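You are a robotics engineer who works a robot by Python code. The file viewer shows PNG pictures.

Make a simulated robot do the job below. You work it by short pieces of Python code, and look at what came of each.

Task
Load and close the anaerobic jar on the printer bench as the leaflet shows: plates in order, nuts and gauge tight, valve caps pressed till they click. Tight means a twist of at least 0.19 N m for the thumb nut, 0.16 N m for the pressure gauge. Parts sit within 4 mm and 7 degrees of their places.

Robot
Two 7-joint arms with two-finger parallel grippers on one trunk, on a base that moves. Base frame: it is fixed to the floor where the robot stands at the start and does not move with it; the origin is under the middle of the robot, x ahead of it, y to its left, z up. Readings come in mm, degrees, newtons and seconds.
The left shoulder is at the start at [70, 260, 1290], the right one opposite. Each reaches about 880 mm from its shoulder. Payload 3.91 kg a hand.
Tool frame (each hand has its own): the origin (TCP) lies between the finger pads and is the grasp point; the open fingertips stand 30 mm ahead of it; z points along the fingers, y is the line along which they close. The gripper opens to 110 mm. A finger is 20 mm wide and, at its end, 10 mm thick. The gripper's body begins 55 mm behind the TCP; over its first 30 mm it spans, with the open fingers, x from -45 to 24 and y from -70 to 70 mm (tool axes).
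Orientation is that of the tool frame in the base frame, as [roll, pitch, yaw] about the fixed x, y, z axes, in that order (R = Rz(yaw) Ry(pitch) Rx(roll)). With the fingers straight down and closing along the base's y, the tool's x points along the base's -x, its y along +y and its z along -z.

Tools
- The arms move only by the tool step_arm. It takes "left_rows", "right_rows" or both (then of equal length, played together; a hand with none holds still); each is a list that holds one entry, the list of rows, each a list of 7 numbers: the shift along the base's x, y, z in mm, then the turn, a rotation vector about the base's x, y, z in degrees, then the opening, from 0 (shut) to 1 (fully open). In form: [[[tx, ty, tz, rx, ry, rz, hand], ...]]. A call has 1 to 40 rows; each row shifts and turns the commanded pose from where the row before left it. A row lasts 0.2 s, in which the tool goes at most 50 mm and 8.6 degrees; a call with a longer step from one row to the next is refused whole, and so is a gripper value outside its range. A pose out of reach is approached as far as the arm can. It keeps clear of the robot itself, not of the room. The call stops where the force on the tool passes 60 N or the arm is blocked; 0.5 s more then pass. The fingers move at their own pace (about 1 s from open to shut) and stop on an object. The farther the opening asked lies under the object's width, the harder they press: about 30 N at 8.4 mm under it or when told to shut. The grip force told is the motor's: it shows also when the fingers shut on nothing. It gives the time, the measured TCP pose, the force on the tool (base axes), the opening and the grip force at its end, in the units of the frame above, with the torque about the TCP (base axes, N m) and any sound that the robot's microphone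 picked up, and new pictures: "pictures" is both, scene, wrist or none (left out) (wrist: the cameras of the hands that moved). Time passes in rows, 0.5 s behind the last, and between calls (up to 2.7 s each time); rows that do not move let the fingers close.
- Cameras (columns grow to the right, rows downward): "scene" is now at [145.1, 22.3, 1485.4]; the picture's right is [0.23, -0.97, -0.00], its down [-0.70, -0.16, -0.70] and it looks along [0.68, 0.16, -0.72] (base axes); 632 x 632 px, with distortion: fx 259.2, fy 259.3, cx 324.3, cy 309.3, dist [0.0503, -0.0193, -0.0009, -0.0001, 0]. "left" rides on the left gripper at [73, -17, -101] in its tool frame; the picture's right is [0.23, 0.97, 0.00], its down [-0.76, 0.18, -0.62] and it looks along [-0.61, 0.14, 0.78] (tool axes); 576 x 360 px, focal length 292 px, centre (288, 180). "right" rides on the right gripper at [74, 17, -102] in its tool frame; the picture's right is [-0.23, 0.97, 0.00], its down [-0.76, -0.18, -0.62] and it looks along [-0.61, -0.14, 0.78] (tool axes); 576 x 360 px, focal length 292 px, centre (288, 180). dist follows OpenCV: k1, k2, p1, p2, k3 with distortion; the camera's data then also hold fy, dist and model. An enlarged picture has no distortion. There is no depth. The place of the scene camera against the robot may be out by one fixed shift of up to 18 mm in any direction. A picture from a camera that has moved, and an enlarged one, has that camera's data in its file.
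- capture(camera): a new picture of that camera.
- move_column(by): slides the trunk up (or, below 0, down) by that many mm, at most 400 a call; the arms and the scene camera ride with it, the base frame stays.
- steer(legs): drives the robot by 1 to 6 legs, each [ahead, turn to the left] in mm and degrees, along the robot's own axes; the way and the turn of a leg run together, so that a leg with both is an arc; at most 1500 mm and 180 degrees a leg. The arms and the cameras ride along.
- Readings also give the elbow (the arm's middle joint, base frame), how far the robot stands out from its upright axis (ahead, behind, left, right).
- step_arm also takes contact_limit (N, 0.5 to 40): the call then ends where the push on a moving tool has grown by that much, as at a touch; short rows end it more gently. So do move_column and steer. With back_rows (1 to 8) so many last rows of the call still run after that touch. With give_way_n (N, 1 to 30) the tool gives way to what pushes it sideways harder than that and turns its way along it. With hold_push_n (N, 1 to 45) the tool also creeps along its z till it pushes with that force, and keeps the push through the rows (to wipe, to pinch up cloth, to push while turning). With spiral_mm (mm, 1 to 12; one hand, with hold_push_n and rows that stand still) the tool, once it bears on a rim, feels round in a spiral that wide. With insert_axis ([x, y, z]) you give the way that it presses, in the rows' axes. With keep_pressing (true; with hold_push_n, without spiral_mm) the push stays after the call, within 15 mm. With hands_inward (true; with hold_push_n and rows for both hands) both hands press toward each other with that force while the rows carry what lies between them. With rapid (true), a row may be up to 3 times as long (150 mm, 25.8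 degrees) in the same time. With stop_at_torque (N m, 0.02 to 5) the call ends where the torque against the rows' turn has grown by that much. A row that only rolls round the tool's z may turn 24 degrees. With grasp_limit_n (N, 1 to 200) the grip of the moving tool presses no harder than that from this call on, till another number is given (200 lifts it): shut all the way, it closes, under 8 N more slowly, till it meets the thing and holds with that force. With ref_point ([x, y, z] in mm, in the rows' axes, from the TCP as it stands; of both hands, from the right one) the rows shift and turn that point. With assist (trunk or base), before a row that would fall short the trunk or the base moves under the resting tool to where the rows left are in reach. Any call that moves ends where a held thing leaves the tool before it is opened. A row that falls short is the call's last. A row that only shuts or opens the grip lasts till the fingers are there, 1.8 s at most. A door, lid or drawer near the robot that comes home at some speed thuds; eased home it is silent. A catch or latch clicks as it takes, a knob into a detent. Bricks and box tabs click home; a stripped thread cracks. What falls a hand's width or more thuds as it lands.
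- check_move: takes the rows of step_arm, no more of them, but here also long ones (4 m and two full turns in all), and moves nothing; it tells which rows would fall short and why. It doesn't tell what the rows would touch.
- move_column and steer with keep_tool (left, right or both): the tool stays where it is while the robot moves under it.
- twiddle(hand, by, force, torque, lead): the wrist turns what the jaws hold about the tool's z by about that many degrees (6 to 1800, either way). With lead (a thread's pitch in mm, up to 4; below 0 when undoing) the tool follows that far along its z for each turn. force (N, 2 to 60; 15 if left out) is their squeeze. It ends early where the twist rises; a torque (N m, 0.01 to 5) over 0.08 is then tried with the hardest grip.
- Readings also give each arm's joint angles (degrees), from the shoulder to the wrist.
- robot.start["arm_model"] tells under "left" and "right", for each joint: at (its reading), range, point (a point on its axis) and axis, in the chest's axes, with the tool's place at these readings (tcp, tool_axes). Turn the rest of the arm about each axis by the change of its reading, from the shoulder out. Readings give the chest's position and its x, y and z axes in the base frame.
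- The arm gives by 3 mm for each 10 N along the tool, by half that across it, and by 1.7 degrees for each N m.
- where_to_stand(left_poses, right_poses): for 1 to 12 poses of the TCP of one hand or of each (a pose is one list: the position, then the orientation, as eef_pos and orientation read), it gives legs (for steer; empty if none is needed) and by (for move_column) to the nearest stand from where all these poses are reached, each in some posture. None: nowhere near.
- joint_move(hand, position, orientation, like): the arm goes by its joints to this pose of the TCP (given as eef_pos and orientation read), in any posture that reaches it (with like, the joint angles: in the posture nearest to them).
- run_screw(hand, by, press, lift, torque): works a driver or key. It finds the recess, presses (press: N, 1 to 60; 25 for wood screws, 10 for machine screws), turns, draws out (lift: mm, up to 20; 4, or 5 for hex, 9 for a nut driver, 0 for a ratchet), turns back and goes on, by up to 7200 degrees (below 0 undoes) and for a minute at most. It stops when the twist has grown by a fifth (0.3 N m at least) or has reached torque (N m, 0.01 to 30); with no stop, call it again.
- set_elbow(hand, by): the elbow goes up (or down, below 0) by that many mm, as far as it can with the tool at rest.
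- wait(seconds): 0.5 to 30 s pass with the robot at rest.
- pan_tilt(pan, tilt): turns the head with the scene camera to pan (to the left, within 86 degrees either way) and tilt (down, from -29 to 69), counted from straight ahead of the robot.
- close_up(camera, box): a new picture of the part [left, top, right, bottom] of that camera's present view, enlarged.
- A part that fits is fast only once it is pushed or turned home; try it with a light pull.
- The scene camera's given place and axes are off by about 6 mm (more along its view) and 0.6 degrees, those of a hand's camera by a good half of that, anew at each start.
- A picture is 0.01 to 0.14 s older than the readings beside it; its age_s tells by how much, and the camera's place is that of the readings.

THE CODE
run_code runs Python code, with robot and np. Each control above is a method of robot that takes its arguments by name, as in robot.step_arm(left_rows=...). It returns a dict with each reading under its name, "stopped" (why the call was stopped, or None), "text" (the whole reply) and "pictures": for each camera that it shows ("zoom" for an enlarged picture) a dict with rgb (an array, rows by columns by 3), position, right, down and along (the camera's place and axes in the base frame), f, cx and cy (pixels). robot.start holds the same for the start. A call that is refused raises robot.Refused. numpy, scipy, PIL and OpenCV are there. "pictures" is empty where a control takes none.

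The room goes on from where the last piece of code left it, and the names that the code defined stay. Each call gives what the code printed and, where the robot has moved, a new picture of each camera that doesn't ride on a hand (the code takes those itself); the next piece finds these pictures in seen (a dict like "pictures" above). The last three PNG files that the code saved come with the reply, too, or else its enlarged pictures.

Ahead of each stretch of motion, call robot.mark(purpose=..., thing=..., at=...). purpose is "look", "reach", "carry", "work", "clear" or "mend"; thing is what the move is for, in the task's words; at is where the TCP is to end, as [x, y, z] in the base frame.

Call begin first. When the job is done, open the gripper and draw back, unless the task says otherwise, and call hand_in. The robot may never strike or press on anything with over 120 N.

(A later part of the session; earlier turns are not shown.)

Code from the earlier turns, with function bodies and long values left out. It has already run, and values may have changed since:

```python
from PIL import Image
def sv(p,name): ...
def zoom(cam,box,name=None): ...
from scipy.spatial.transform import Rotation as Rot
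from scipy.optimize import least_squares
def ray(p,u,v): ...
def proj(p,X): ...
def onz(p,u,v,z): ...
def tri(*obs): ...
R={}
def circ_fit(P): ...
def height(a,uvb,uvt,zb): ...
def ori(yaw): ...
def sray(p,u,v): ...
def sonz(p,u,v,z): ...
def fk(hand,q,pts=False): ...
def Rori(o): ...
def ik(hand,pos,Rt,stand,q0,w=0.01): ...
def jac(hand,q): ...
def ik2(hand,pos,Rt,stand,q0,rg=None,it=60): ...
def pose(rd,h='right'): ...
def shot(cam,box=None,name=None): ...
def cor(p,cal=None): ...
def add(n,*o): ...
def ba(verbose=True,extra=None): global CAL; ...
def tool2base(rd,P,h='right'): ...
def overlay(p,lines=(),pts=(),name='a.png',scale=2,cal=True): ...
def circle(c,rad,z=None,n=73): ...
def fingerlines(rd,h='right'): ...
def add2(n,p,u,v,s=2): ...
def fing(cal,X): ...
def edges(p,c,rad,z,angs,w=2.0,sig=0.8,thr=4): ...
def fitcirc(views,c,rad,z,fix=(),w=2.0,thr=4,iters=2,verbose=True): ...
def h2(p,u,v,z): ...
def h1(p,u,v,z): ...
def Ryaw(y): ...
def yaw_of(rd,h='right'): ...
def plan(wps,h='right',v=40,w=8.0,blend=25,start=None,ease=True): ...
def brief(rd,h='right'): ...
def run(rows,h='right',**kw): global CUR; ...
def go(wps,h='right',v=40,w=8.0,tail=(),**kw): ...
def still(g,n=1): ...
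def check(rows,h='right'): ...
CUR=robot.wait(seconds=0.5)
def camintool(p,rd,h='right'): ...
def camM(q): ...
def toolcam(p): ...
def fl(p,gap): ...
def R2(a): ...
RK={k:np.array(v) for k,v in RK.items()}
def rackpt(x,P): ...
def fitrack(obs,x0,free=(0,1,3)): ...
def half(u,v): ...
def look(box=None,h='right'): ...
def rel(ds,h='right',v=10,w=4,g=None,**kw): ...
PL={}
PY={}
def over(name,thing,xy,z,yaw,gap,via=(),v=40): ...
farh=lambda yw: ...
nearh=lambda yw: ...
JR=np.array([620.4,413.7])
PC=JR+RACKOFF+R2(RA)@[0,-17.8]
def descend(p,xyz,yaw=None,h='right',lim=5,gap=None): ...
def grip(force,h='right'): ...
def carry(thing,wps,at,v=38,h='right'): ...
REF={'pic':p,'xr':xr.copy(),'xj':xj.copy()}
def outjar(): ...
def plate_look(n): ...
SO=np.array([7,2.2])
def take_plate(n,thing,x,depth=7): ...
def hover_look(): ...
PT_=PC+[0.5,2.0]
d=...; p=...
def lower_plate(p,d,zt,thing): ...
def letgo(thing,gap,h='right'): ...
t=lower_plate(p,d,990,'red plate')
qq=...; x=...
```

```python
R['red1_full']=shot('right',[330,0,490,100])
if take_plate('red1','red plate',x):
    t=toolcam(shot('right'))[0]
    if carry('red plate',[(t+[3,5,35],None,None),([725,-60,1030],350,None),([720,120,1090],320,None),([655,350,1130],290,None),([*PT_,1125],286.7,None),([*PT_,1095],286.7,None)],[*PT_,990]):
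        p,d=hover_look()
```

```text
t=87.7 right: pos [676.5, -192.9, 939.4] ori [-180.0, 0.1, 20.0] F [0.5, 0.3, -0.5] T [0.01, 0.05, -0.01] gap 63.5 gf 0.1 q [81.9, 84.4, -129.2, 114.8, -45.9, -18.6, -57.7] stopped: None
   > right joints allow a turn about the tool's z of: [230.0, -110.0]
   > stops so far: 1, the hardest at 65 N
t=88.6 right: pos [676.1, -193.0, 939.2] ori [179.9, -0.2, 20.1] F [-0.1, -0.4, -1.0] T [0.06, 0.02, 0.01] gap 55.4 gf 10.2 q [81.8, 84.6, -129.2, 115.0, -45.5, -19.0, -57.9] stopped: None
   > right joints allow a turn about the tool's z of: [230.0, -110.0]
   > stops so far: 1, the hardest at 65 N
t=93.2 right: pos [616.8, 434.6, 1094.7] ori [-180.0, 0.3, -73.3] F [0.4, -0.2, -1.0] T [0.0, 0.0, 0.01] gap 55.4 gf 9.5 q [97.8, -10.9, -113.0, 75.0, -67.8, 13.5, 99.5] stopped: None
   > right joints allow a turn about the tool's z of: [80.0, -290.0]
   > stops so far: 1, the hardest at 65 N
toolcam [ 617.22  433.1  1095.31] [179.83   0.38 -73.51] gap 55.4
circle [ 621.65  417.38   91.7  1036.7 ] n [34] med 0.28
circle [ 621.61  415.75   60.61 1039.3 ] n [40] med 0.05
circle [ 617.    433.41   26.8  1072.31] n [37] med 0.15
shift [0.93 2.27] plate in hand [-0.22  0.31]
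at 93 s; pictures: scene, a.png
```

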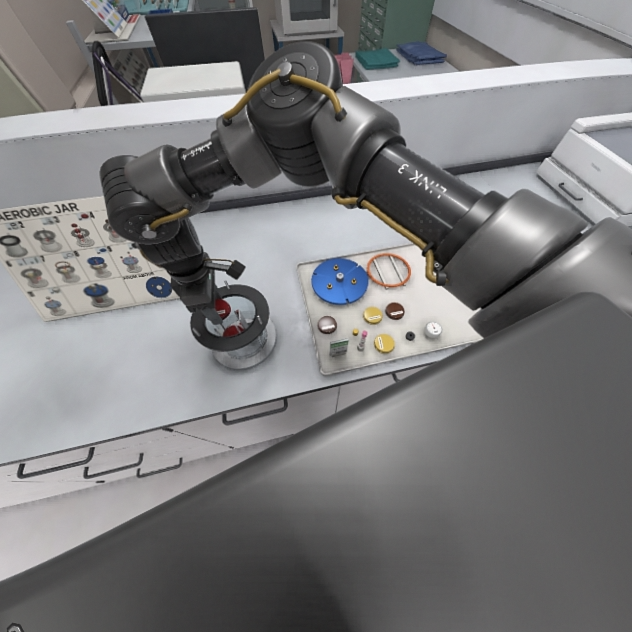

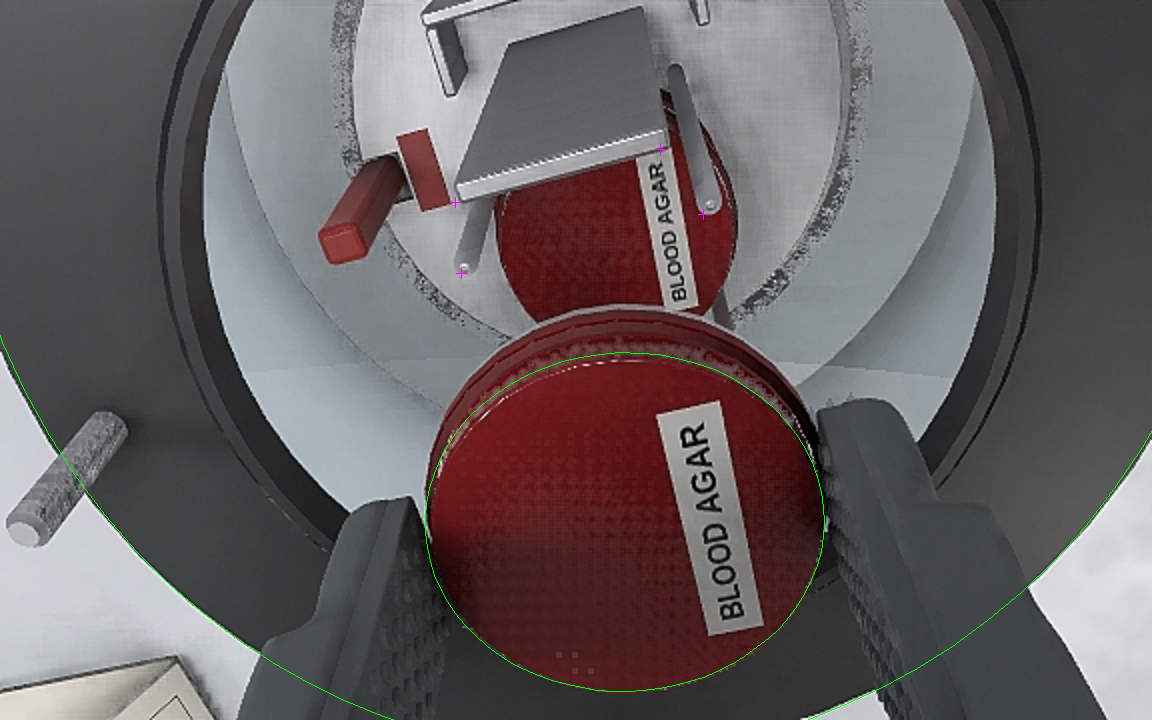

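```python
def jarfit(p,guess=None):
    g=JR+[0.5,2] if guess is None else guess
    xj=fitcirc([(p,np.r_[0:360:2])],g,91.7,1036.7,fix=('r','z'),w=5,iters=3,verbose=False)
    xj=fitcirc([(p,np.r_[0:360:2])],xj,91.7,1036.7,fix=('r',),w=2,iters=2,verbose=False)
    xl=fitcirc([(p,np.r_[-30:50:3,160:240:3])],xj,60,xj[3]+2.6,fix=('r',),w=1.0,thr=2,verbose=False)
    print('flange',xj,'lip',xl)
    return np.r_[(xj[:2]+xl[:2])/2,91.7,(xj[3]+xl[3]-2.6)/2]
REF['xj']=jarfit(REF['pic'])
def hover_look(p=None):
    p=look([120,0,440,200]) if p is None else p; t,Rm=toolcam(p)
    xj=jarfit(p)
    xp=fitcirc([(p,np.r_[106.7-55:106.7+55:3])],t[:2],26.8,t[2]-23,fix=('r','z'),w=3,verbose=False)
    xr=np.r_[xj[:2]+REF['xr'][:2]-REF['xj'][:2],xj[3]-123.7,196.6]
    d=rackpt(xr,[0,-17.8,0])[0][:2]-xp[:2]; print('shift',d,'plate in hand',xp[:2]-t[:2],'TCP over flange',t[2]-xj[3])
    overlay(p,[circle(xj,91.7,xj[3]),circle(xp,26.8,xp[3])],pts=rackpt(xr,[RK[k] for k in('r1','r4','hfar','hnear')]),name='a.png')
    p['dz']=xj[3]-1036.7
    return p,d
p,d=hover_look(p)
```

```text
flange [ 620.16  415.11   91.7  1036.68] lip [ 619.97  415.29   60.   1039.31]
flange [ 621.82  414.77   91.7  1038.37] lip [ 621.63  414.98   60.   1040.92]
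shift [ 1.09 -0.31] plate in hand [-0.22  0.31] TCP over flange 56.965911517901986
at 93 s; pictures: a.png
```

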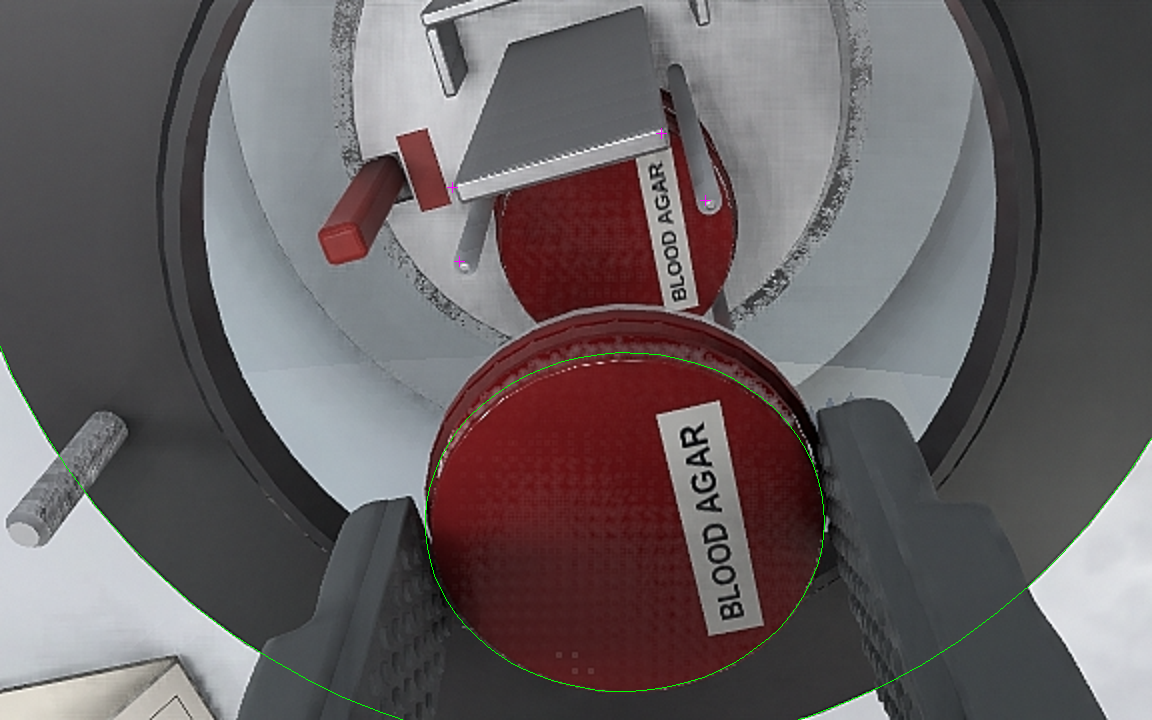

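```python
REF['xr'][:2]+=[-0.3,0.5]
d=d+[-0.3,0.5]
t=lower_plate(p,d,990+p['dz'],'red plate')
if t[2]<994:
    letgo('red plate',62)
    over('brownM','brown plate',PL['brownM'],985,PY['brownM'],64,via=outjar()+[([650,380,1125],286,64),([735,40,1050],285.4,64)],v=36)
    x=plate_look('brownM')
    qq=shot('scene',[205,290,275,360]); overlay(qq,[circle(PC+SO+[0,1],26.8,913+39)],name='b.png',scale=1)
```

```text
t=98.4 right: pos [617.3, 435.3, 996.1] ori [-180.0, 0.3, -73.3] F [-1.0, -1.6, 0.0] T [-0.02, 0.02, 0.04] gap 55.3 gf 9.9 q [86.5, -13.5, -118.9, 65.3, -62.5, 8.2, 94.2] stopped: stopped in row 23 (right hand): the force on the tool changed by as much as was asked; the commanded pose now lies on the row's line, as far along as the tool got
   > right joints allow a turn about the tool's z of: [90.0, -280.0]
   > stops so far: 1, the hardest at 65 N
   > stopped in row 23 (right hand): the force on the tool changed by as much as was asked; the commanded pose now lies on the row's line, as far along as the tool got
toolcam [616.95 435.04 994.45] [179.83   0.18 -73.31] gap 55.3
at 98 s; pictures: scene, c.png
```

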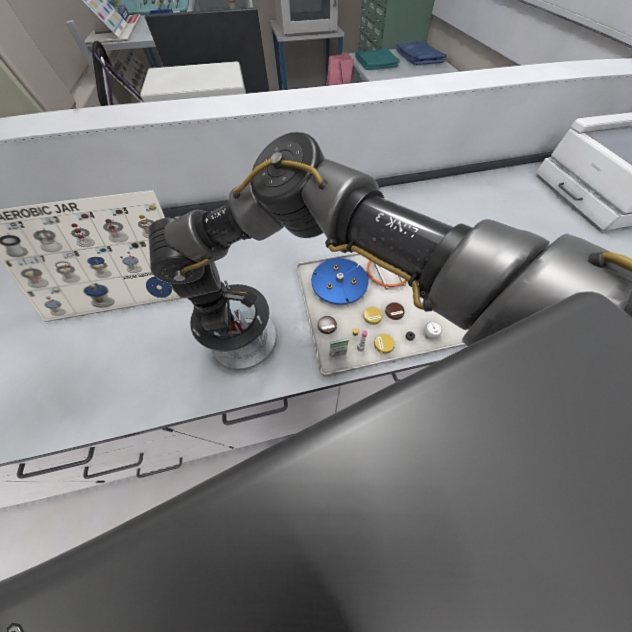

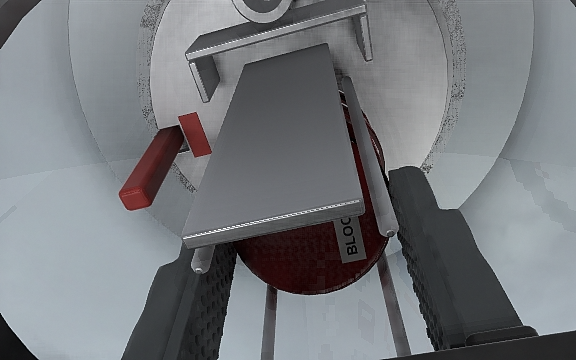

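```python
q=shot('right',[200,90,392,210],'a.png'); t,Rm=toolcam(q)
xp=fitcirc([(q,np.r_[106.7-55:106.7+55:3])],t[:2],26.8,t[2]-23,fix=('r','z'),w=4); print(xp[:2]-t[:2])
qq=shot('scene',[212,300,262,350],'b.png')
```

```text
circle [616.73 438.52  26.8  971.45] n [36] med 0.17
[-0.22  3.47]
at 98 s; pictures: a.png, b.png
```

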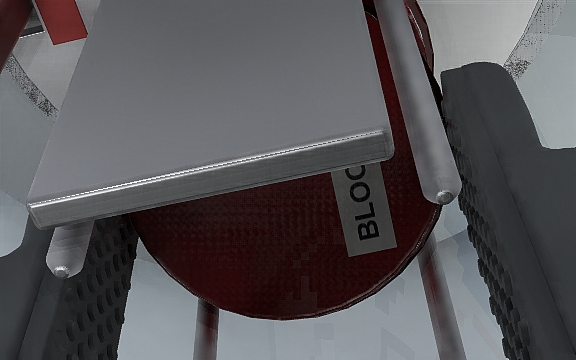

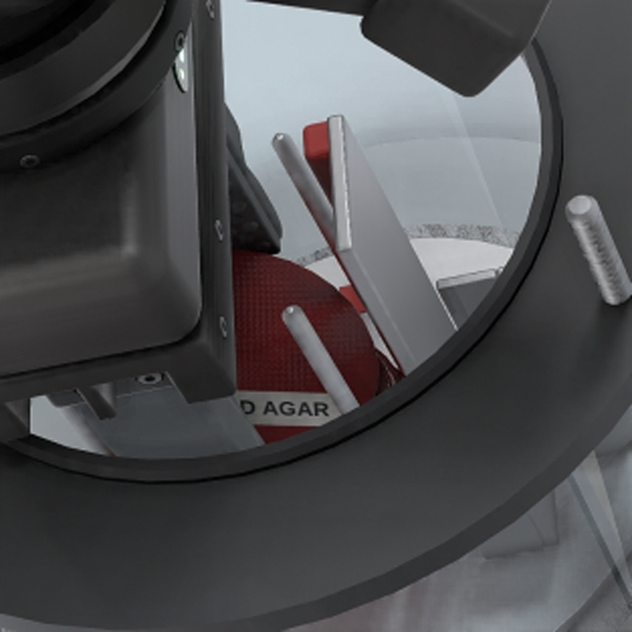

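```python
def plate_model(t,Rm,th,off=(0,0,0)):
    a=np.linspace(0,2*np.pi,73); Rr=Rot.from_euler('y',th,degrees=True).as_matrix(); out=[]
    for rad,z in[(26.8,23),(28,36)]:
        P=np.c_[rad*np.cos(a),rad*np.sin(a),np.full(73,z-28.5)]@Rr.T+[0,0,28.5]+np.array(off); out.append(P@Rm.T+t)
    return out
ims=[]
for th in(-20,-35,-50):
    overlay(q,plate_model(t,Rm,th),name='t.png',scale=1); a=np.array(Image.open('t.png'))
    overlay(qq,[m+np.r_[SO,0]+[0,-1,-1] for m in plate_model(t,Rm,th)],name='t.png',scale=1); b=np.array(Image.open('t.png'))[200:560,:500]
    ims.append(np.concatenate([a,b],1))
Image.fromarray(np.concatenate(ims,0)).save('a.png')
```

```text
at 98 s; pictures: t.png, a.png
```

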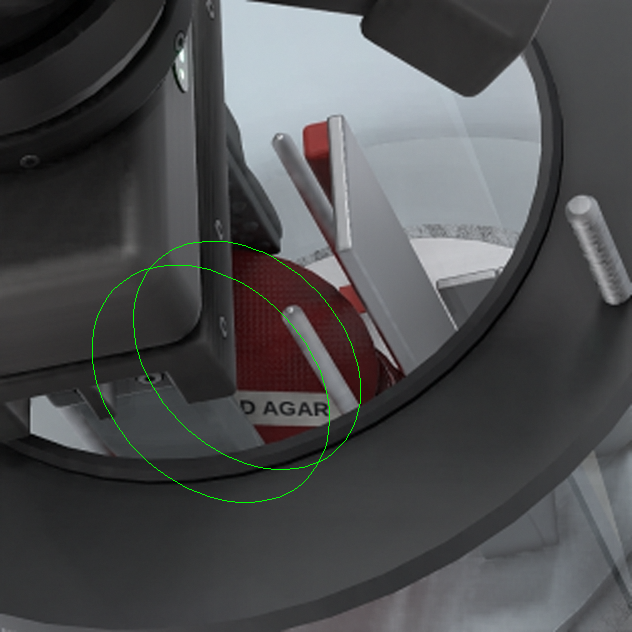

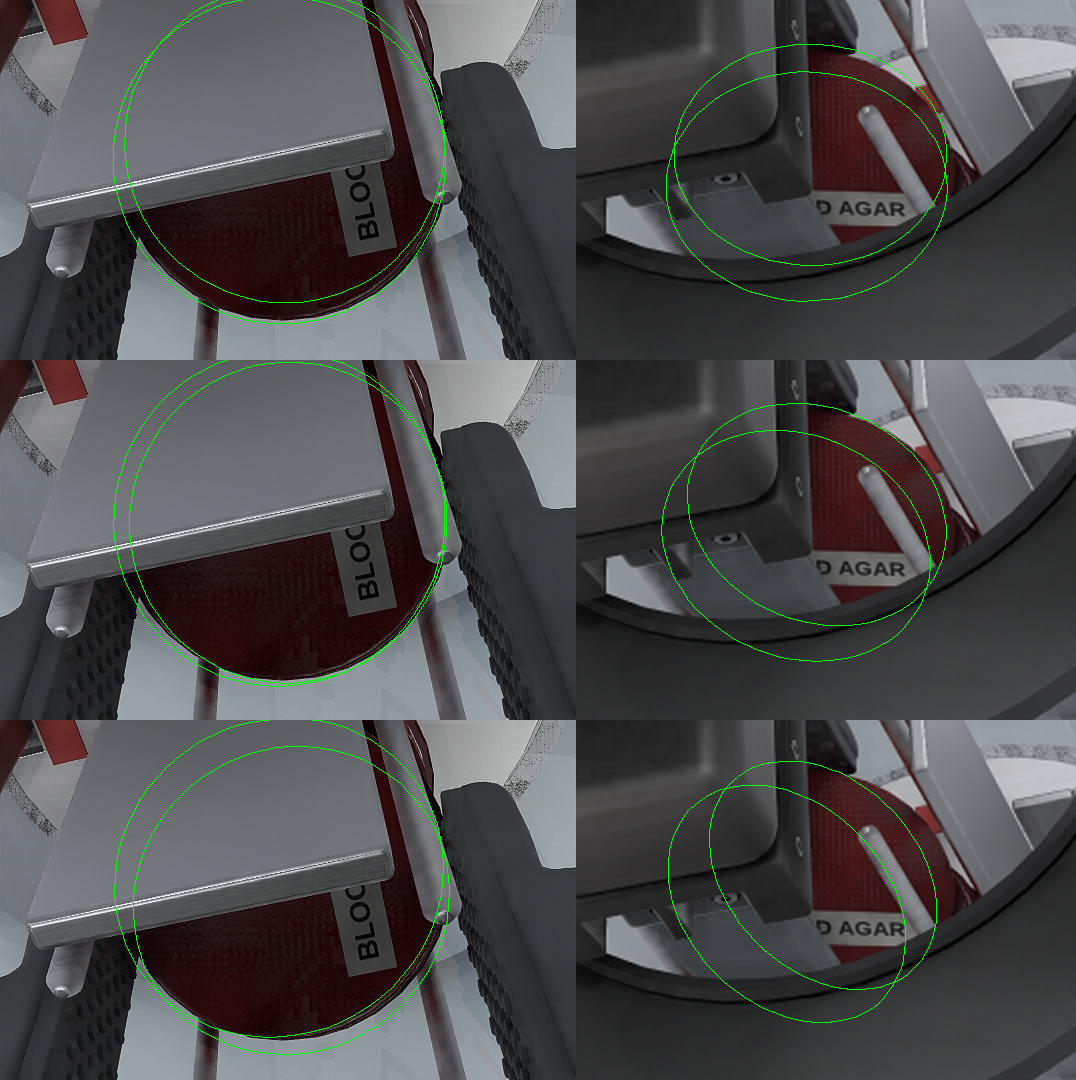

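```python
robot.mark(purpose='mend',thing='red plate',at=[617,433.5,991])
rel([(0.0,-1.8,-0.5),(0.0,-1.8,-4)],v=1.5,contact_limit=3.5)
letgo('red plate',62)
q=look([120,0,440,240]); sv(q,'a.png')
qq=shot('scene',[212,300,262,350],'b.png')
```

```text
t=100.2 right: pos [617.8, 432.4, 991.8] ori [-180.0, 0.3, -73.3] F [-0.3, 0.2, 0.4] T [0.02, -0.01, 0.04] gap 55.3 gf 9.9 q [86.2, -13.2, -119.0, 65.4, -62.4, 7.9, 94.1] stopped: None
   > right joints allow a turn about the tool's z of: [90.0, -280.0]
   > stops so far: 1, the hardest at 65 N
t=100.7 right: pos [617.6, 432.7, 991.5] ori [-179.9, 0.2, -73.3] F [0.7, -0.2, -0.6] T [-0.01, 0.0, -0.01] gap 62.3 gf 0.0 q [86.2, -13.3, -119.1, 65.3, -62.4, 7.8, 94.1] stopped: None
   > right joints allow a turn about the tool's z of: [90.0, -280.0]
   > stops so far: 1, the hardest at 65 N
toolcam [617.47 433.17 991.43] [179.89   0.23 -73.42] gap 62.3
at 101 s; pictures: scene, a.png, b.png
```

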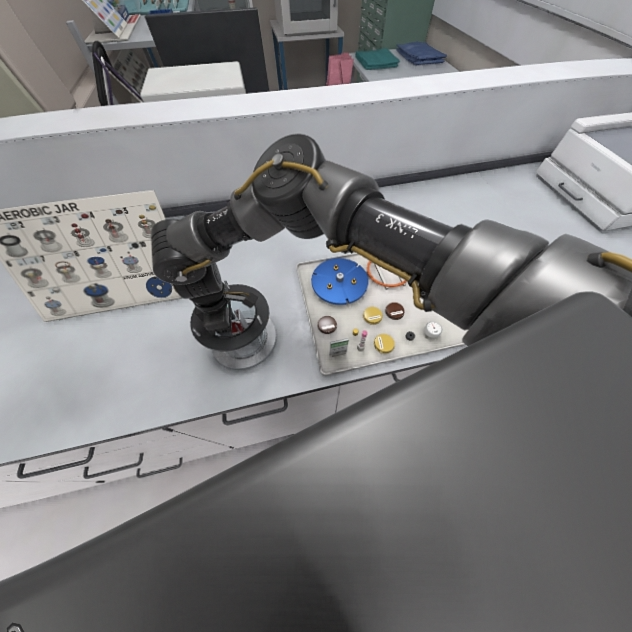

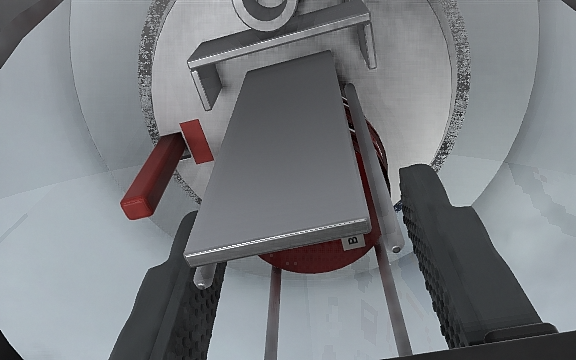

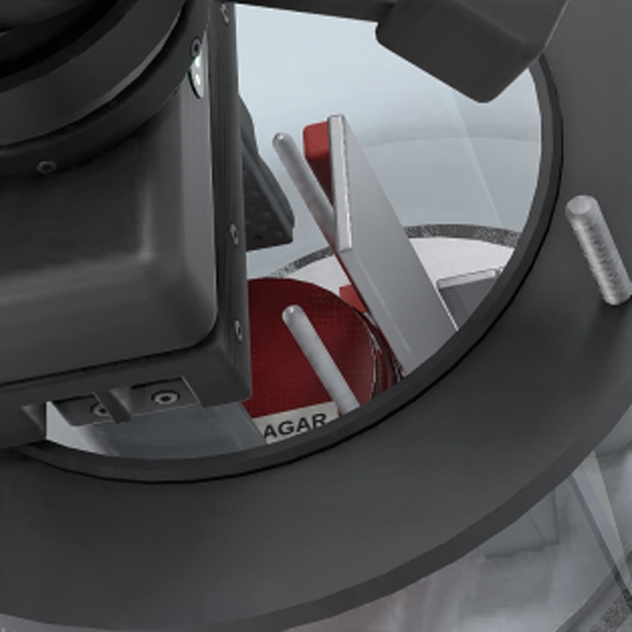

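```python
pp=R['red2']; x0=fitcirc([(pp,farh(PY['red2']))],[789.5,-72.3],26.8,915,fix=('r',),w=1.2)
xb=fitcirc([(pp,np.arange(PY['red2']-45,PY['red2']+45,3))],x0,27.6,x0[3]-13,fix=('x','y','z'),w=1.0,thr=2)
def plate_in_hand(p,zg=None):
    t,Rm=toolcam(p); yw=np.degrees(np.arctan2(Rm[1,0],Rm[0,0])); best=None
    x=fitcirc([(p,np.arange(yw+180-58,yw+180+58,2))],t[:2],26.8,t[2]-(zg or 22),fix=('r','z'),w=3.5,iters=3,verbose=False)
    x2=fitcirc([(p,np.arange(yw+180-62,yw+180+62,2))],x,26.8,x[3],fix=('r',),w=0.8,verbose=False)
    print('in hand (tool)',Rm.T@(np.r_[x[:2],x[3]]-t),'z free',Rm.T@(np.r_[x2[:2],x2[3]]-t)); return x2
for pp in (R['pl1'],p): plate_in_hand(pp,23)
over('brownM','brown plate',PL['brownM'],985,PY['brownM'],64,via=outjar()+[([650,380,1125],286,64),([735,40,1050],285.4,64)],v=36)
x=plate_look('brownM')
```

```text
circle [789.47 -72.33  26.8  915.19] n [57] med 0.05
circle [789.47 -72.33  27.8  902.19] n [30] med 0.08
in hand (tool) [ 1.24 -0.02 23.  ] z free [-0.24 -0.26 24.71]
in hand (tool) [-0.19  0.04 23.  ] z free [-3.99 -0.42 27.31]
t=105.0 right: pos [739.5, -19.4, 985.8] ori [-179.8, -0.3, -74.8] F [-0.1, 0.3, -0.5] T [-0.02, 0.04, 0.01] gap 64.4 gf 0.1 q [89.5, 57.8, -124.3, 113.2, -57.8, -13.5, 65.6] stopped: None
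   > right joints allow a turn about the tool's z of: [110.0, -240.0]
   > stops so far: 1, the hardest at 65 N
toolcam [740.41 -18.83 986.76] [-179.96   -0.17  -74.77] gap 64.4
circle [739.08 -16.1   26.8  915.  ] n [57] med 0.06
circle [739.14 -17.03  26.8  916.4 ] n [57] med 0.04
at 105 s; pictures: scene, a.png
```

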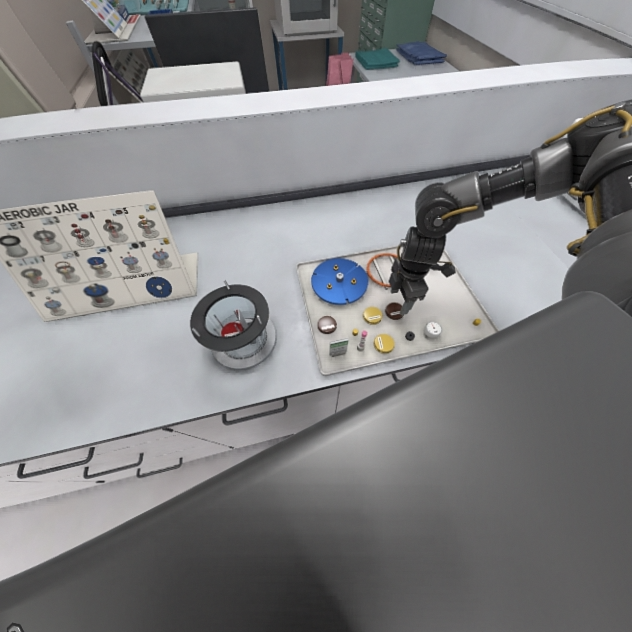

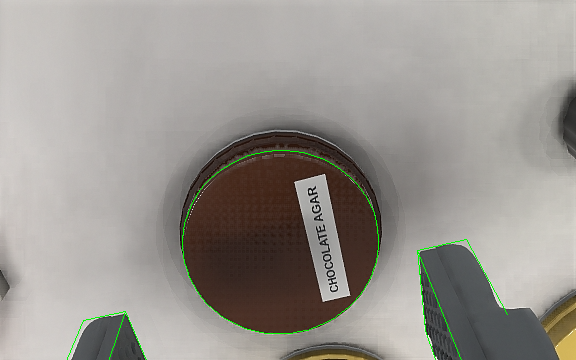

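```python
def take_plate(n,thing,x,depth=9.5):
    z=x[3]-depth+30
    robot.mark(purpose='reach',thing=thing,at=[x[0],x[1],z])
    descend(R[n],[x[0],x[1],z],PY[n])
    if CUR['stopped']: return False
    grip(18); return 52<CUR['right_finger_gap']<58
def plate_in_hand(p,zg=20.5):
    t,Rm=toolcam(p); yw=np.degrees(np.arctan2(Rm[1,0],Rm[0,0])); q=cor(p)
    x=fitcirc([(p,np.arange(yw+180-58,yw+180+58,2))],t[:2],26.8,t[2]-zg,fix=('r','z'),w=3.5,iters=3,verbose=False)
    for it in range(2):
        e1=edges(p,x,26.8,x[3],np.arange(yw+180-60,yw+180+60,2),0.8); e2=edges(p,x,27.8,x[3]-13,np.arange(yw-45,yw+45,2),1.3 if it==0 else 0.7,thr=2)
        def f(y):
            return np.r_[[np.linalg.norm(onz(q,u,v,y[2])[:2]-y[:2])-26.8 for u,v in e1],[np.linalg.norm(onz(q,u,v,y[2]-13)[:2]-y[:2])-27.8 for u,v in e2],(y[2]-(t[2]-zg))*0.3]
        s=least_squares(f,[x[0],x[1],x[3]],loss='cauchy',f_scale=0.2); x=np.array([s.x[0],s.x[1],26.8,s.x[2]])
    print('in hand (tool)',Rm.T@(np.r_[x[:2],x[3]]-t),len(e1),len(e2)); return x
def hover_look(p=None):
    p=look([120,0,440,200]) if p is None else p; t,Rm=toolcam(p)
    xj=jarfit(p); xp=plate_in_hand(p)
    xr=np.r_[xj[:2]+REF['xr'][:2]-REF['xj'][:2],xj[3]-123.7,196.6]
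    d=rackpt(xr,[0,-17.8,0])[0][:2]-xp[:2]; print('shift',d,'TCP over flange',t[2]-xj[3])
    overlay(p,[circle(xj,91.7,xj[3]),circle(xp,26.8,xp[3]),circle(xp,27.8,xp[3]-13)],pts=rackpt(xr,[RK[k] for k in('r1','r4','hfar','hnear')]),name='a.png')
    p['dz']=xj[3]-1036.7; p['hang']=t[2]-xp[3]+13
    return p,d
if take_plate('brownM','brown plate',x,9):
    t=toolcam(shot('right'))[0]
    if carry('brown plate',[(t+[0,0,35],None,None),([730,100,1070],286,None),([655,350,1130],286.7,None),([*PT_,1125],286.7,None),([*PT_,1095],286.7,None)],[*PT_,990]):
        p,d=hover_look()
```

```text
t=107.6 right: pos [741.7, -15.1, 933.6] ori [-179.8, 0.0, -74.2] F [0.4, 0.2, 0.1] T [0.01, 0.0, -0.02] gap 64.3 gf 0.1 q [81.6, 54.8, -124.1, 106.3, -51.2, -15.6, 61.1] stopped: None
   > right joints allow a turn about the tool's z of: [110.0, -230.0]
   > stops so far: 1, the hardest at 65 N
t=108.5 right: pos [741.5, -14.6, 933.7] ori [-179.9, 0.0, -74.2] F [-0.2, -0.7, -0.1] T [-0.03, 0.02, -0.01] gap 55.8 gf 17.1 q [81.6, 54.8, -124.1, 106.4, -51.2, -15.6, 61.2] stopped: None
   > right joints allow a turn about the tool's z of: [110.0, -230.0]
   > stops so far: 1, the hardest at 65 N
t=112.4 right: pos [617.5, 431.5, 1096.1] ori [-179.9, 0.3, -73.4] F [0.5, 0.0, 0.1] T [-0.01, 0.03, 0.02] gap 55.8 gf 17.7 q [97.8, -10.5, -112.8, 75.5, -68.1, 13.2, 99.7] stopped: None
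   > right joints allow a turn about the tool's z of: [80.0, -290.0]
   > stops so far: 1, the hardest at 65 N
toolcam [ 616.28  432.03 1095.98] [-179.92    0.14  -73.54] gap 55.8
flange [ 620.12  415.53   91.7  1037.4 ] lip [ 619.83  415.89   60.   1039.92]
in hand (tool) [ 1.61 -0.27 19.03] 60 44
shift [-0.96  3.83] TCP over flange 58.61932151065639
at 112 s; pictures: scene, a.png
```

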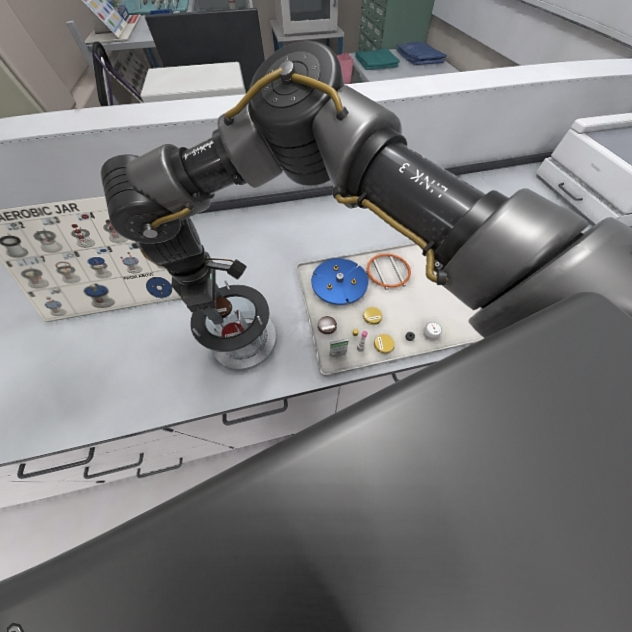

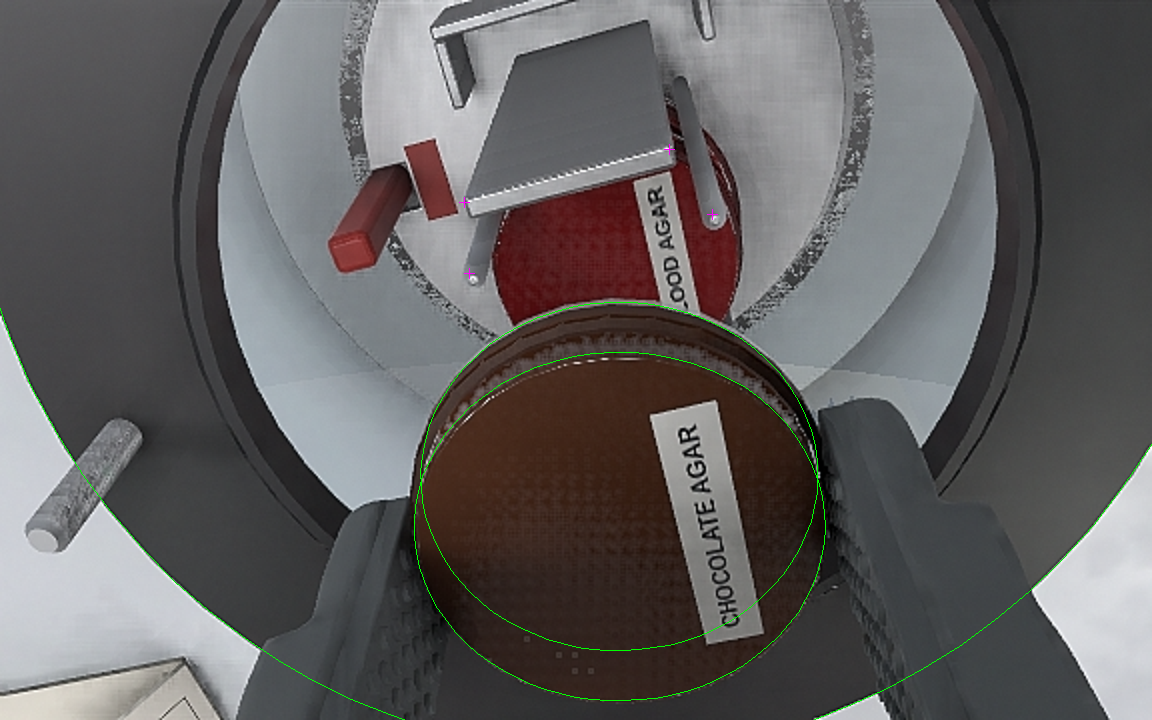

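```python
def rodcheck(p):
    t,Rm=toolcam(p)
    xl=fitcirc([(p,np.r_[-40:70:3,150:250:3])],JR+[0.3,2],60,1039.3,fix=('r','z'),w=3,thr=2,iters=3,verbose=False)
    xl=fitcirc([(p,np.r_[-40:70:3,150:250:3])],xl,60,1039.3,fix=('r',),w=1.0,thr=2)
    xr=np.r_[xl[:2]+REF['xr'][:2]-REF['xj'][:2]+[0.1,-0.1],xl[3]-126.3,196.6]
    return xr,xl
def lower_plate(p,d,k,thing):
    t,Rm=toolcam(p); inh=Rm.T@(np.r_[plate_in_hand(p)[[0,1,3]]]-t); d=d+[-0.3,-1.0]
    zc=913+13*k+p['hang']; zt=max(990,zc-2.5)
    robot.mark(purpose='carry',thing=thing,at=[t[0]+d[0],t[1]+d[1],zt])
    z1=1016+p['hang']+9+p['dz']
    rel([(d[0],d[1],z1-t[2])],v=12)
    q=look([60,0,540,300]); t,Rm=toolcam(q); xr,xl=rodcheck(q); c=t+Rm@inh
    d=rackpt(xr,[0,-17.8,0])[0][:2]-c[:2]; print('second shift',d)
    overlay(q,[circle(xl,60,xl[3]),circle(c,26.8)],pts=rackpt(xr,[RK[k_] for k_ in('r1','r4','hfar','hnear')]),name='c.png')
    return q,d,zt+xl[3]-1039.3-t[2]
q,d,dz=lower_plate(p,d,3,'brown plate'); print(dz)
```

```text
in hand (tool) [ 1.61 -0.27 19.03] 60 44
t=113.8 right: pos [614.8, 434.6, 1059.5] ori [-180.0, 0.1, -73.4] F [-0.3, -0.2, -0.1] T [-0.01, -0.03, 0.02] gap 55.8 gf 17.5 q [93.7, -11.8, -114.9, 72.4, -66.3, 10.8, 98.3] stopped: None
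   > right joints allow a turn about the tool's z of: [80.0, -290.0]
   > stops so far: 1, the hardest at 65 N
toolcam [ 614.22  435.09 1059.04] [179.99   0.21 -73.41] gap 55.8
circle [ 619.71  416.67   60.   1039.19] n [53] med 0.07
second shift [0.96 1.62]
-69.14896702471015
at 114 s; pictures: scene, c.png
```

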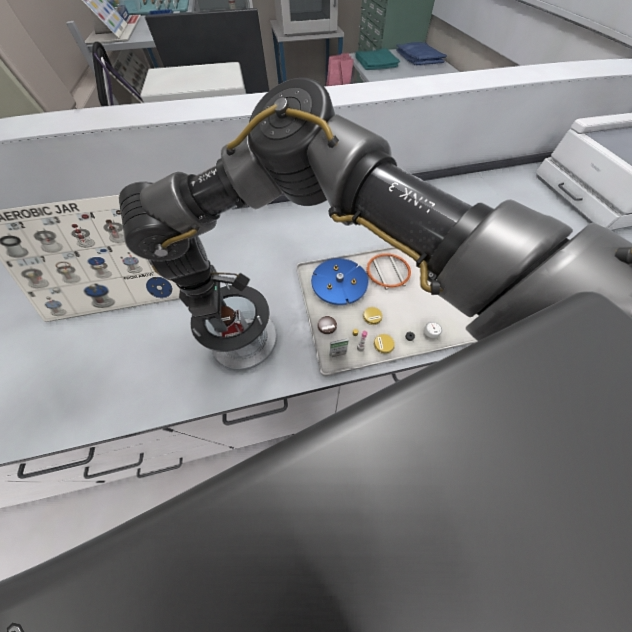

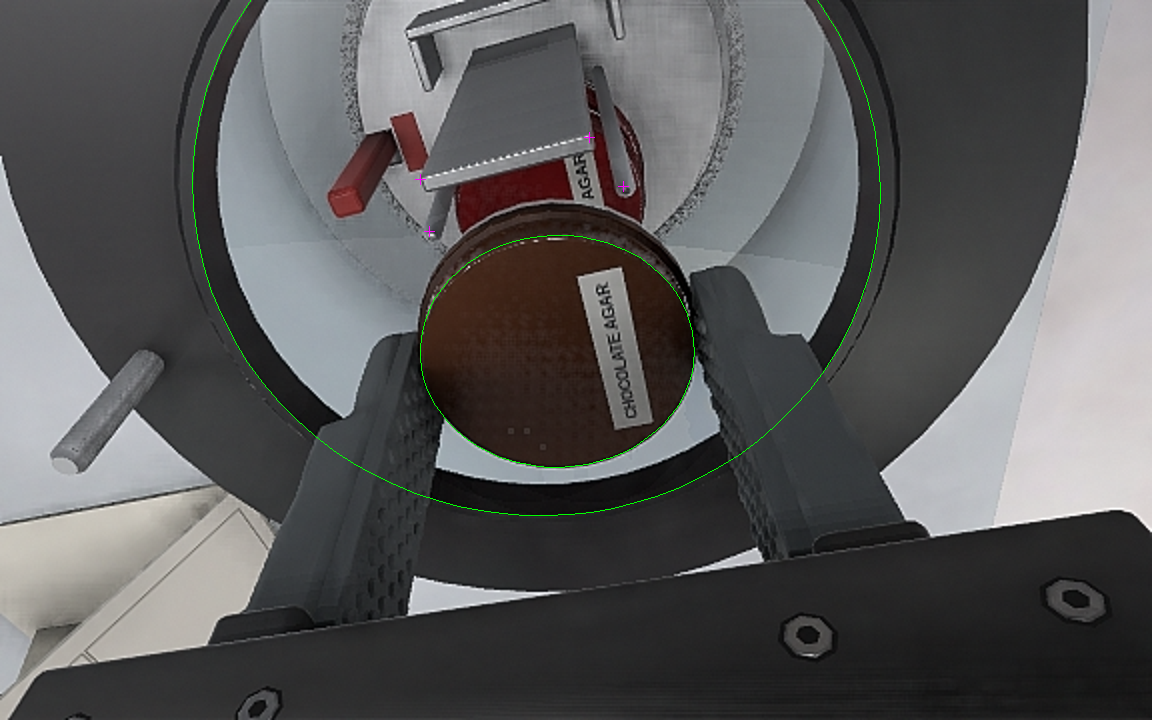

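```python
def finish_plate(d,dz,thing):
    d=np.array(d)*0.75
    rel([(d[0],d[1],-5),(d[0],d[1],dz)],v=5,contact_limit=3.5)
    q=look([120,0,440,240]); sv(q,'c.png'); return toolcam(q)[0]
t=finish_plate(d,dz,'brown plate')
if t[2]<993:
    letgo('brown plate',62)
    over('brownL','brown plate',np.array(PL['brownL'][:2])+[-3,0],985,PY['brownL'],64,via=outjar()+[([640,385,1125],286.7,64),([679,215,1075],287,64)],v=32)
    x=plate_look('brownL')
    qq=shot('scene',[205,290,275,360]); overlay(qq,[circle(PC+SO+[0,1],26.8,913+52)],name='b.png',scale=1)
```

```text
t=117.3 right: pos [614.5, 437.5, 990.9] ori [-179.8, 0.0, -73.5] F [0.7, 0.4, 0.5] T [-0.06, -0.04, -0.04] gap 55.8 gf 17.8 q [86.5, -14.4, -120.9, 64.9, -61.0, 8.9, 95.2] stopped: None
   > right joints allow a turn about the tool's z of: [90.0, -280.0]
   > stops so far: 1, the hardest at 65 N
toolcam [614.98 436.41 991.02] [-179.94    0.26  -73.46] gap 55.8
t=118.7 right: pos [614.7, 435.9, 988.0] ori [-179.8, 0.0, -73.5] F [-0.1, -0.3, 0.1] T [0.01, 0.0, -0.02] gap 62.6 gf 0.1 q [86.4, -14.5, -120.9, 64.9, -61.0, 8.8, 95.3] stopped: None
   > right joints allow a turn about the tool's z of: [90.0, -280.0]
   > stops so far: 1, the hardest at 65 N
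t=122.4 right: pos [681.1, 183.7, 987.0] ori [-180.0, -0.1, -72.9] F [-0.8, -0.1, 0.3] T [0.01, -0.01, 0.01] gap 64.2 gf 0.1 q [88.0, 25.4, -120.8, 108.1, -60.2, -11.1, 92.4] stopped: None
   > right joints allow a turn about the tool's z of: [80.0, -270.0]
   > stops so far: 1, the hardest at 65 N
toolcam [681.06 182.67 986.39] [179.86  -0.03 -72.98] gap 64.2
circle [677.88 182.95  26.8  915.  ] n [57] med 0.06
circle [677.78 183.55  26.8  914.09] n [57] med 0.04
at 122 s; pictures: scene, c.png, a.png, b.png
```

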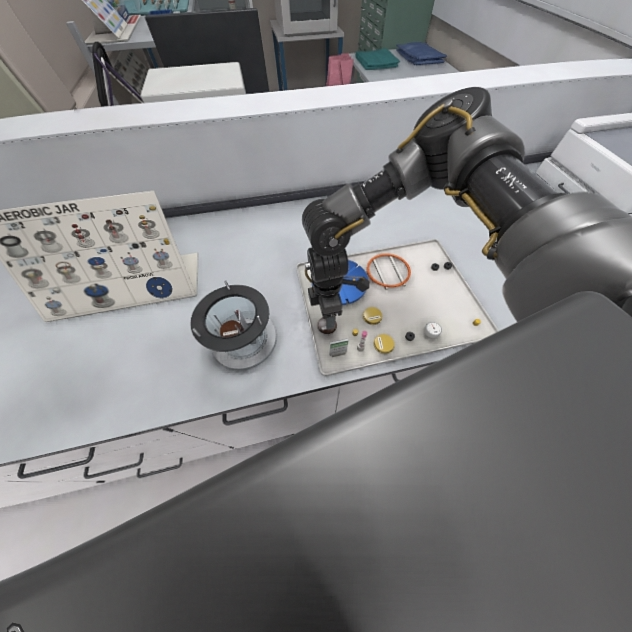

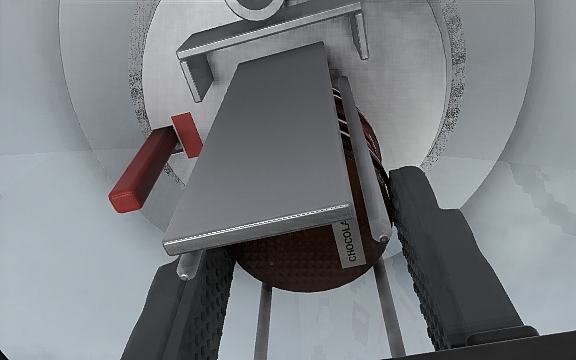

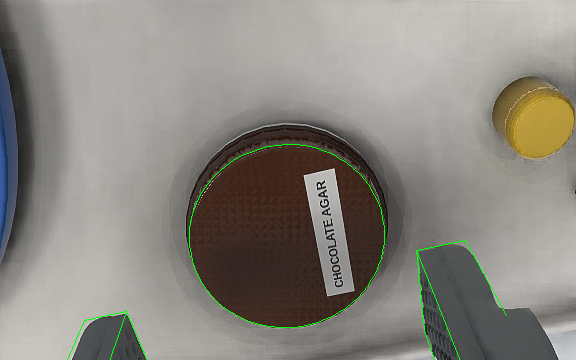

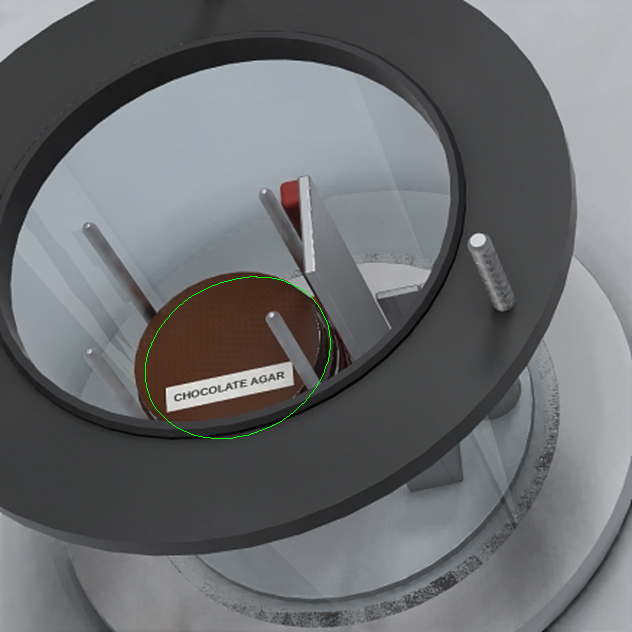

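```python
if take_plate('brownL','brown plate',x,9):
    t=toolcam(shot('right'))[0]
    if carry('brown plate',[(t+[0,0,50],None,None),([672,225,1090],286.8,None),([645,350,1130],286.7,None),([*PT_,1125],286.7,None),([*PT_,1095],286.7,None)],[*PT_,1000],v=32):
        p,d=hover_look()
        if np.abs(d).max()<6:
            q,d,dz=lower_plate(p,d,4,'brown plate'); print(dz)
```

```text
t=125.1 right: pos [677.5, 182.9, 933.4] ori [-179.9, -0.1, -72.5] F [-0.2, -0.8, 3.2] T [-0.02, 0.07, 0.03] gap 64.1 gf 0.1 q [81.8, 23.6, -123.2, 101.7, -55.4, -14.3, 87.5] stopped: None
   > right joints allow a turn about the tool's z of: [90.0, -260.0]
   > stops so far: 1, the hardest at 65 N
t=126.1 right: pos [677.3, 183.0, 933.4] ori [-179.9, 0.0, -72.5] F [0.1, 0.1, 4.0] T [-0.06, 0.05, 0.03] gap 55.9 gf 17.4 q [81.8, 23.6, -123.2, 101.7, -55.3, -14.3, 87.4] stopped: None
   > right joints allow a turn about the tool's z of: [90.0, -260.0]
   > stops so far: 1, the hardest at 65 N
t=129.5 right: pos [614.8, 434.6, 1093.1] ori [-179.5, -0.2, -73.4] F [0.6, -0.3, 0.0] T [0.01, -0.02, -0.02] gap 55.6 gf 17.7 q [97.4, -11.4, -112.9, 74.6, -68.5, 12.8, 99.6] stopped: None
   > right joints allow a turn about the tool's z of: [80.0, -170.0]
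   > stops so far: 1, the hardest at 65 N
toolcam [ 614.92  436.28 1093.07] [-179.53   -0.18  -73.54] gap 55.6
flange [ 620.61  416.88   91.7  1036.88] lip [ 620.32  417.36   60.   1039.33]
in hand (tool) [-0.74 -0.37 19.06] 50 39
shift [ 1.3  -1.23] TCP over flange 56.27193586473845
in hand (tool) [-0.74 -0.37 19.06] 50 39
t=130.9 right: pos [616.8, 432.6, 1056.4] ori [-179.5, -0.2, -73.4] F [-0.8, 0.3, 0.0] T [-0.02, 0.0, -0.01] gap 55.6 gf 17.5 q [93.4, -11.7, -115.0, 72.3, -66.6, 10.3, 98.1] stopped: None
   > right joints allow a turn about the tool's z of: [80.0, -290.0]
   > stops so far: 1, the hardest at 65 N
toolcam [ 617.55  433.1  1056.47] [-179.58   -0.1   -73.59] gap 55.6
circle [ 620.64  415.98   60.   1038.89] n [55] med 0.09
second shift [-1.03  0.69]
-62.316249203650386
at 131 s; pictures: scene, a.png, c.png
```

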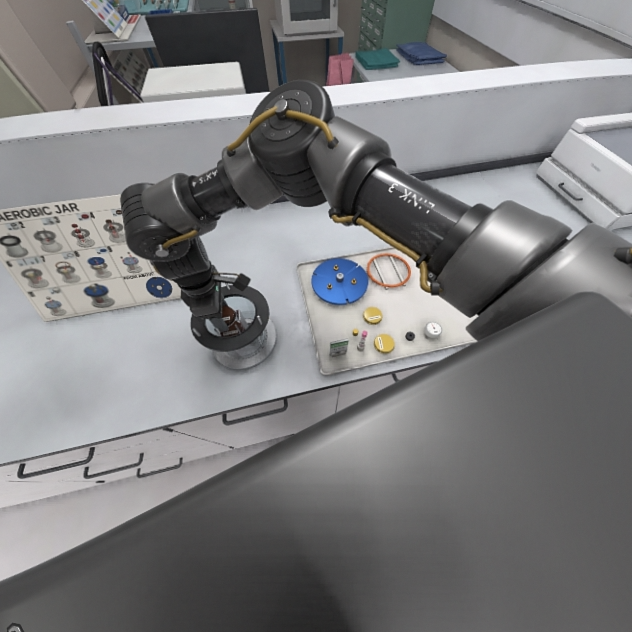

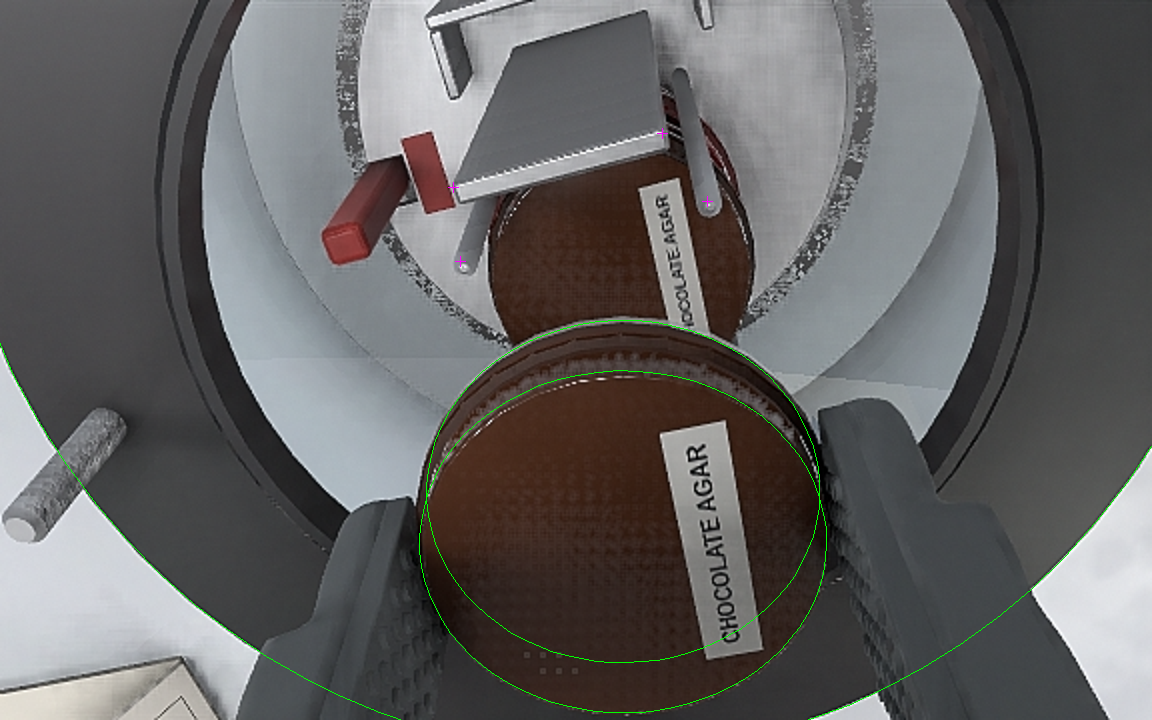

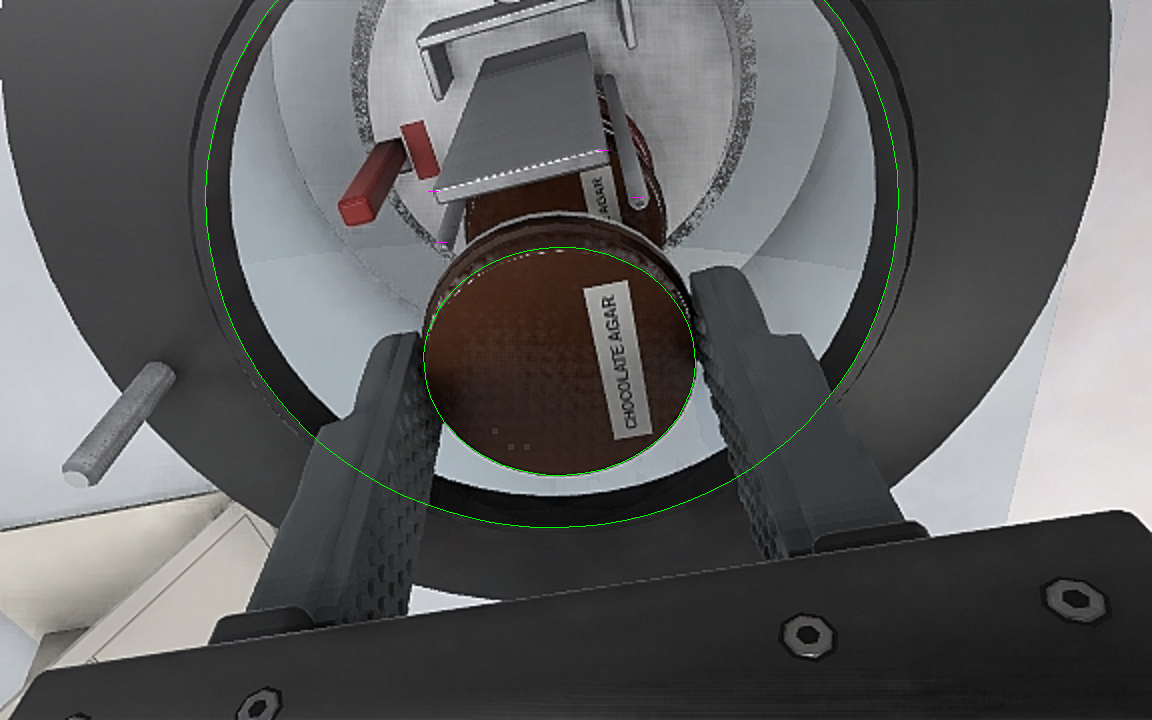

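```python
t=finish_plate(d,dz,'brown plate')
if t[2]<1002:
    letgo('brown plate',62)
    over('yelF','yellow plate',np.array(PL['yelF'][:2])+[-2,0],985,PY['yelF'],64,via=outjar()+[([645,385,1125],286.7,64),([720,100,1060],287,64)],v=34)
    x=plate_look('yelF')
    qq=shot('scene',[205,290,275,360]); overlay(qq,[circle(PC+SO+[0,1],26.8,913+65)],name='b.png',scale=1)
```

```text
t=134.0 right: pos [615.7, 434.2, 1004.8] ori [-179.6, -0.2, -73.4] F [0.4, -1.0, 2.1] T [-0.01, 0.03, 0.0] gap 55.6 gf 16.9 q [87.7, -13.7, -119.5, 66.6, -62.5, 8.6, 95.7] stopped: stopped in row 13 (right hand): the force on the tool changed by as much as was asked; the commanded pose now lies on the row's line, as far along as the tool got
   > right joints allow a turn about the tool's z of: [90.0, -280.0]
   > stops so far: 1, the hardest at 65 N
   > stopped in row 13 (right hand): the force on the tool changed by as much as was asked; the commanded pose now lies on the row's line, as far along as the tool got
toolcam [ 616.48  434.2  1004.17] [-179.82   -0.2   -73.43] gap 55.6
at 134 s; pictures: scene, c.png
```

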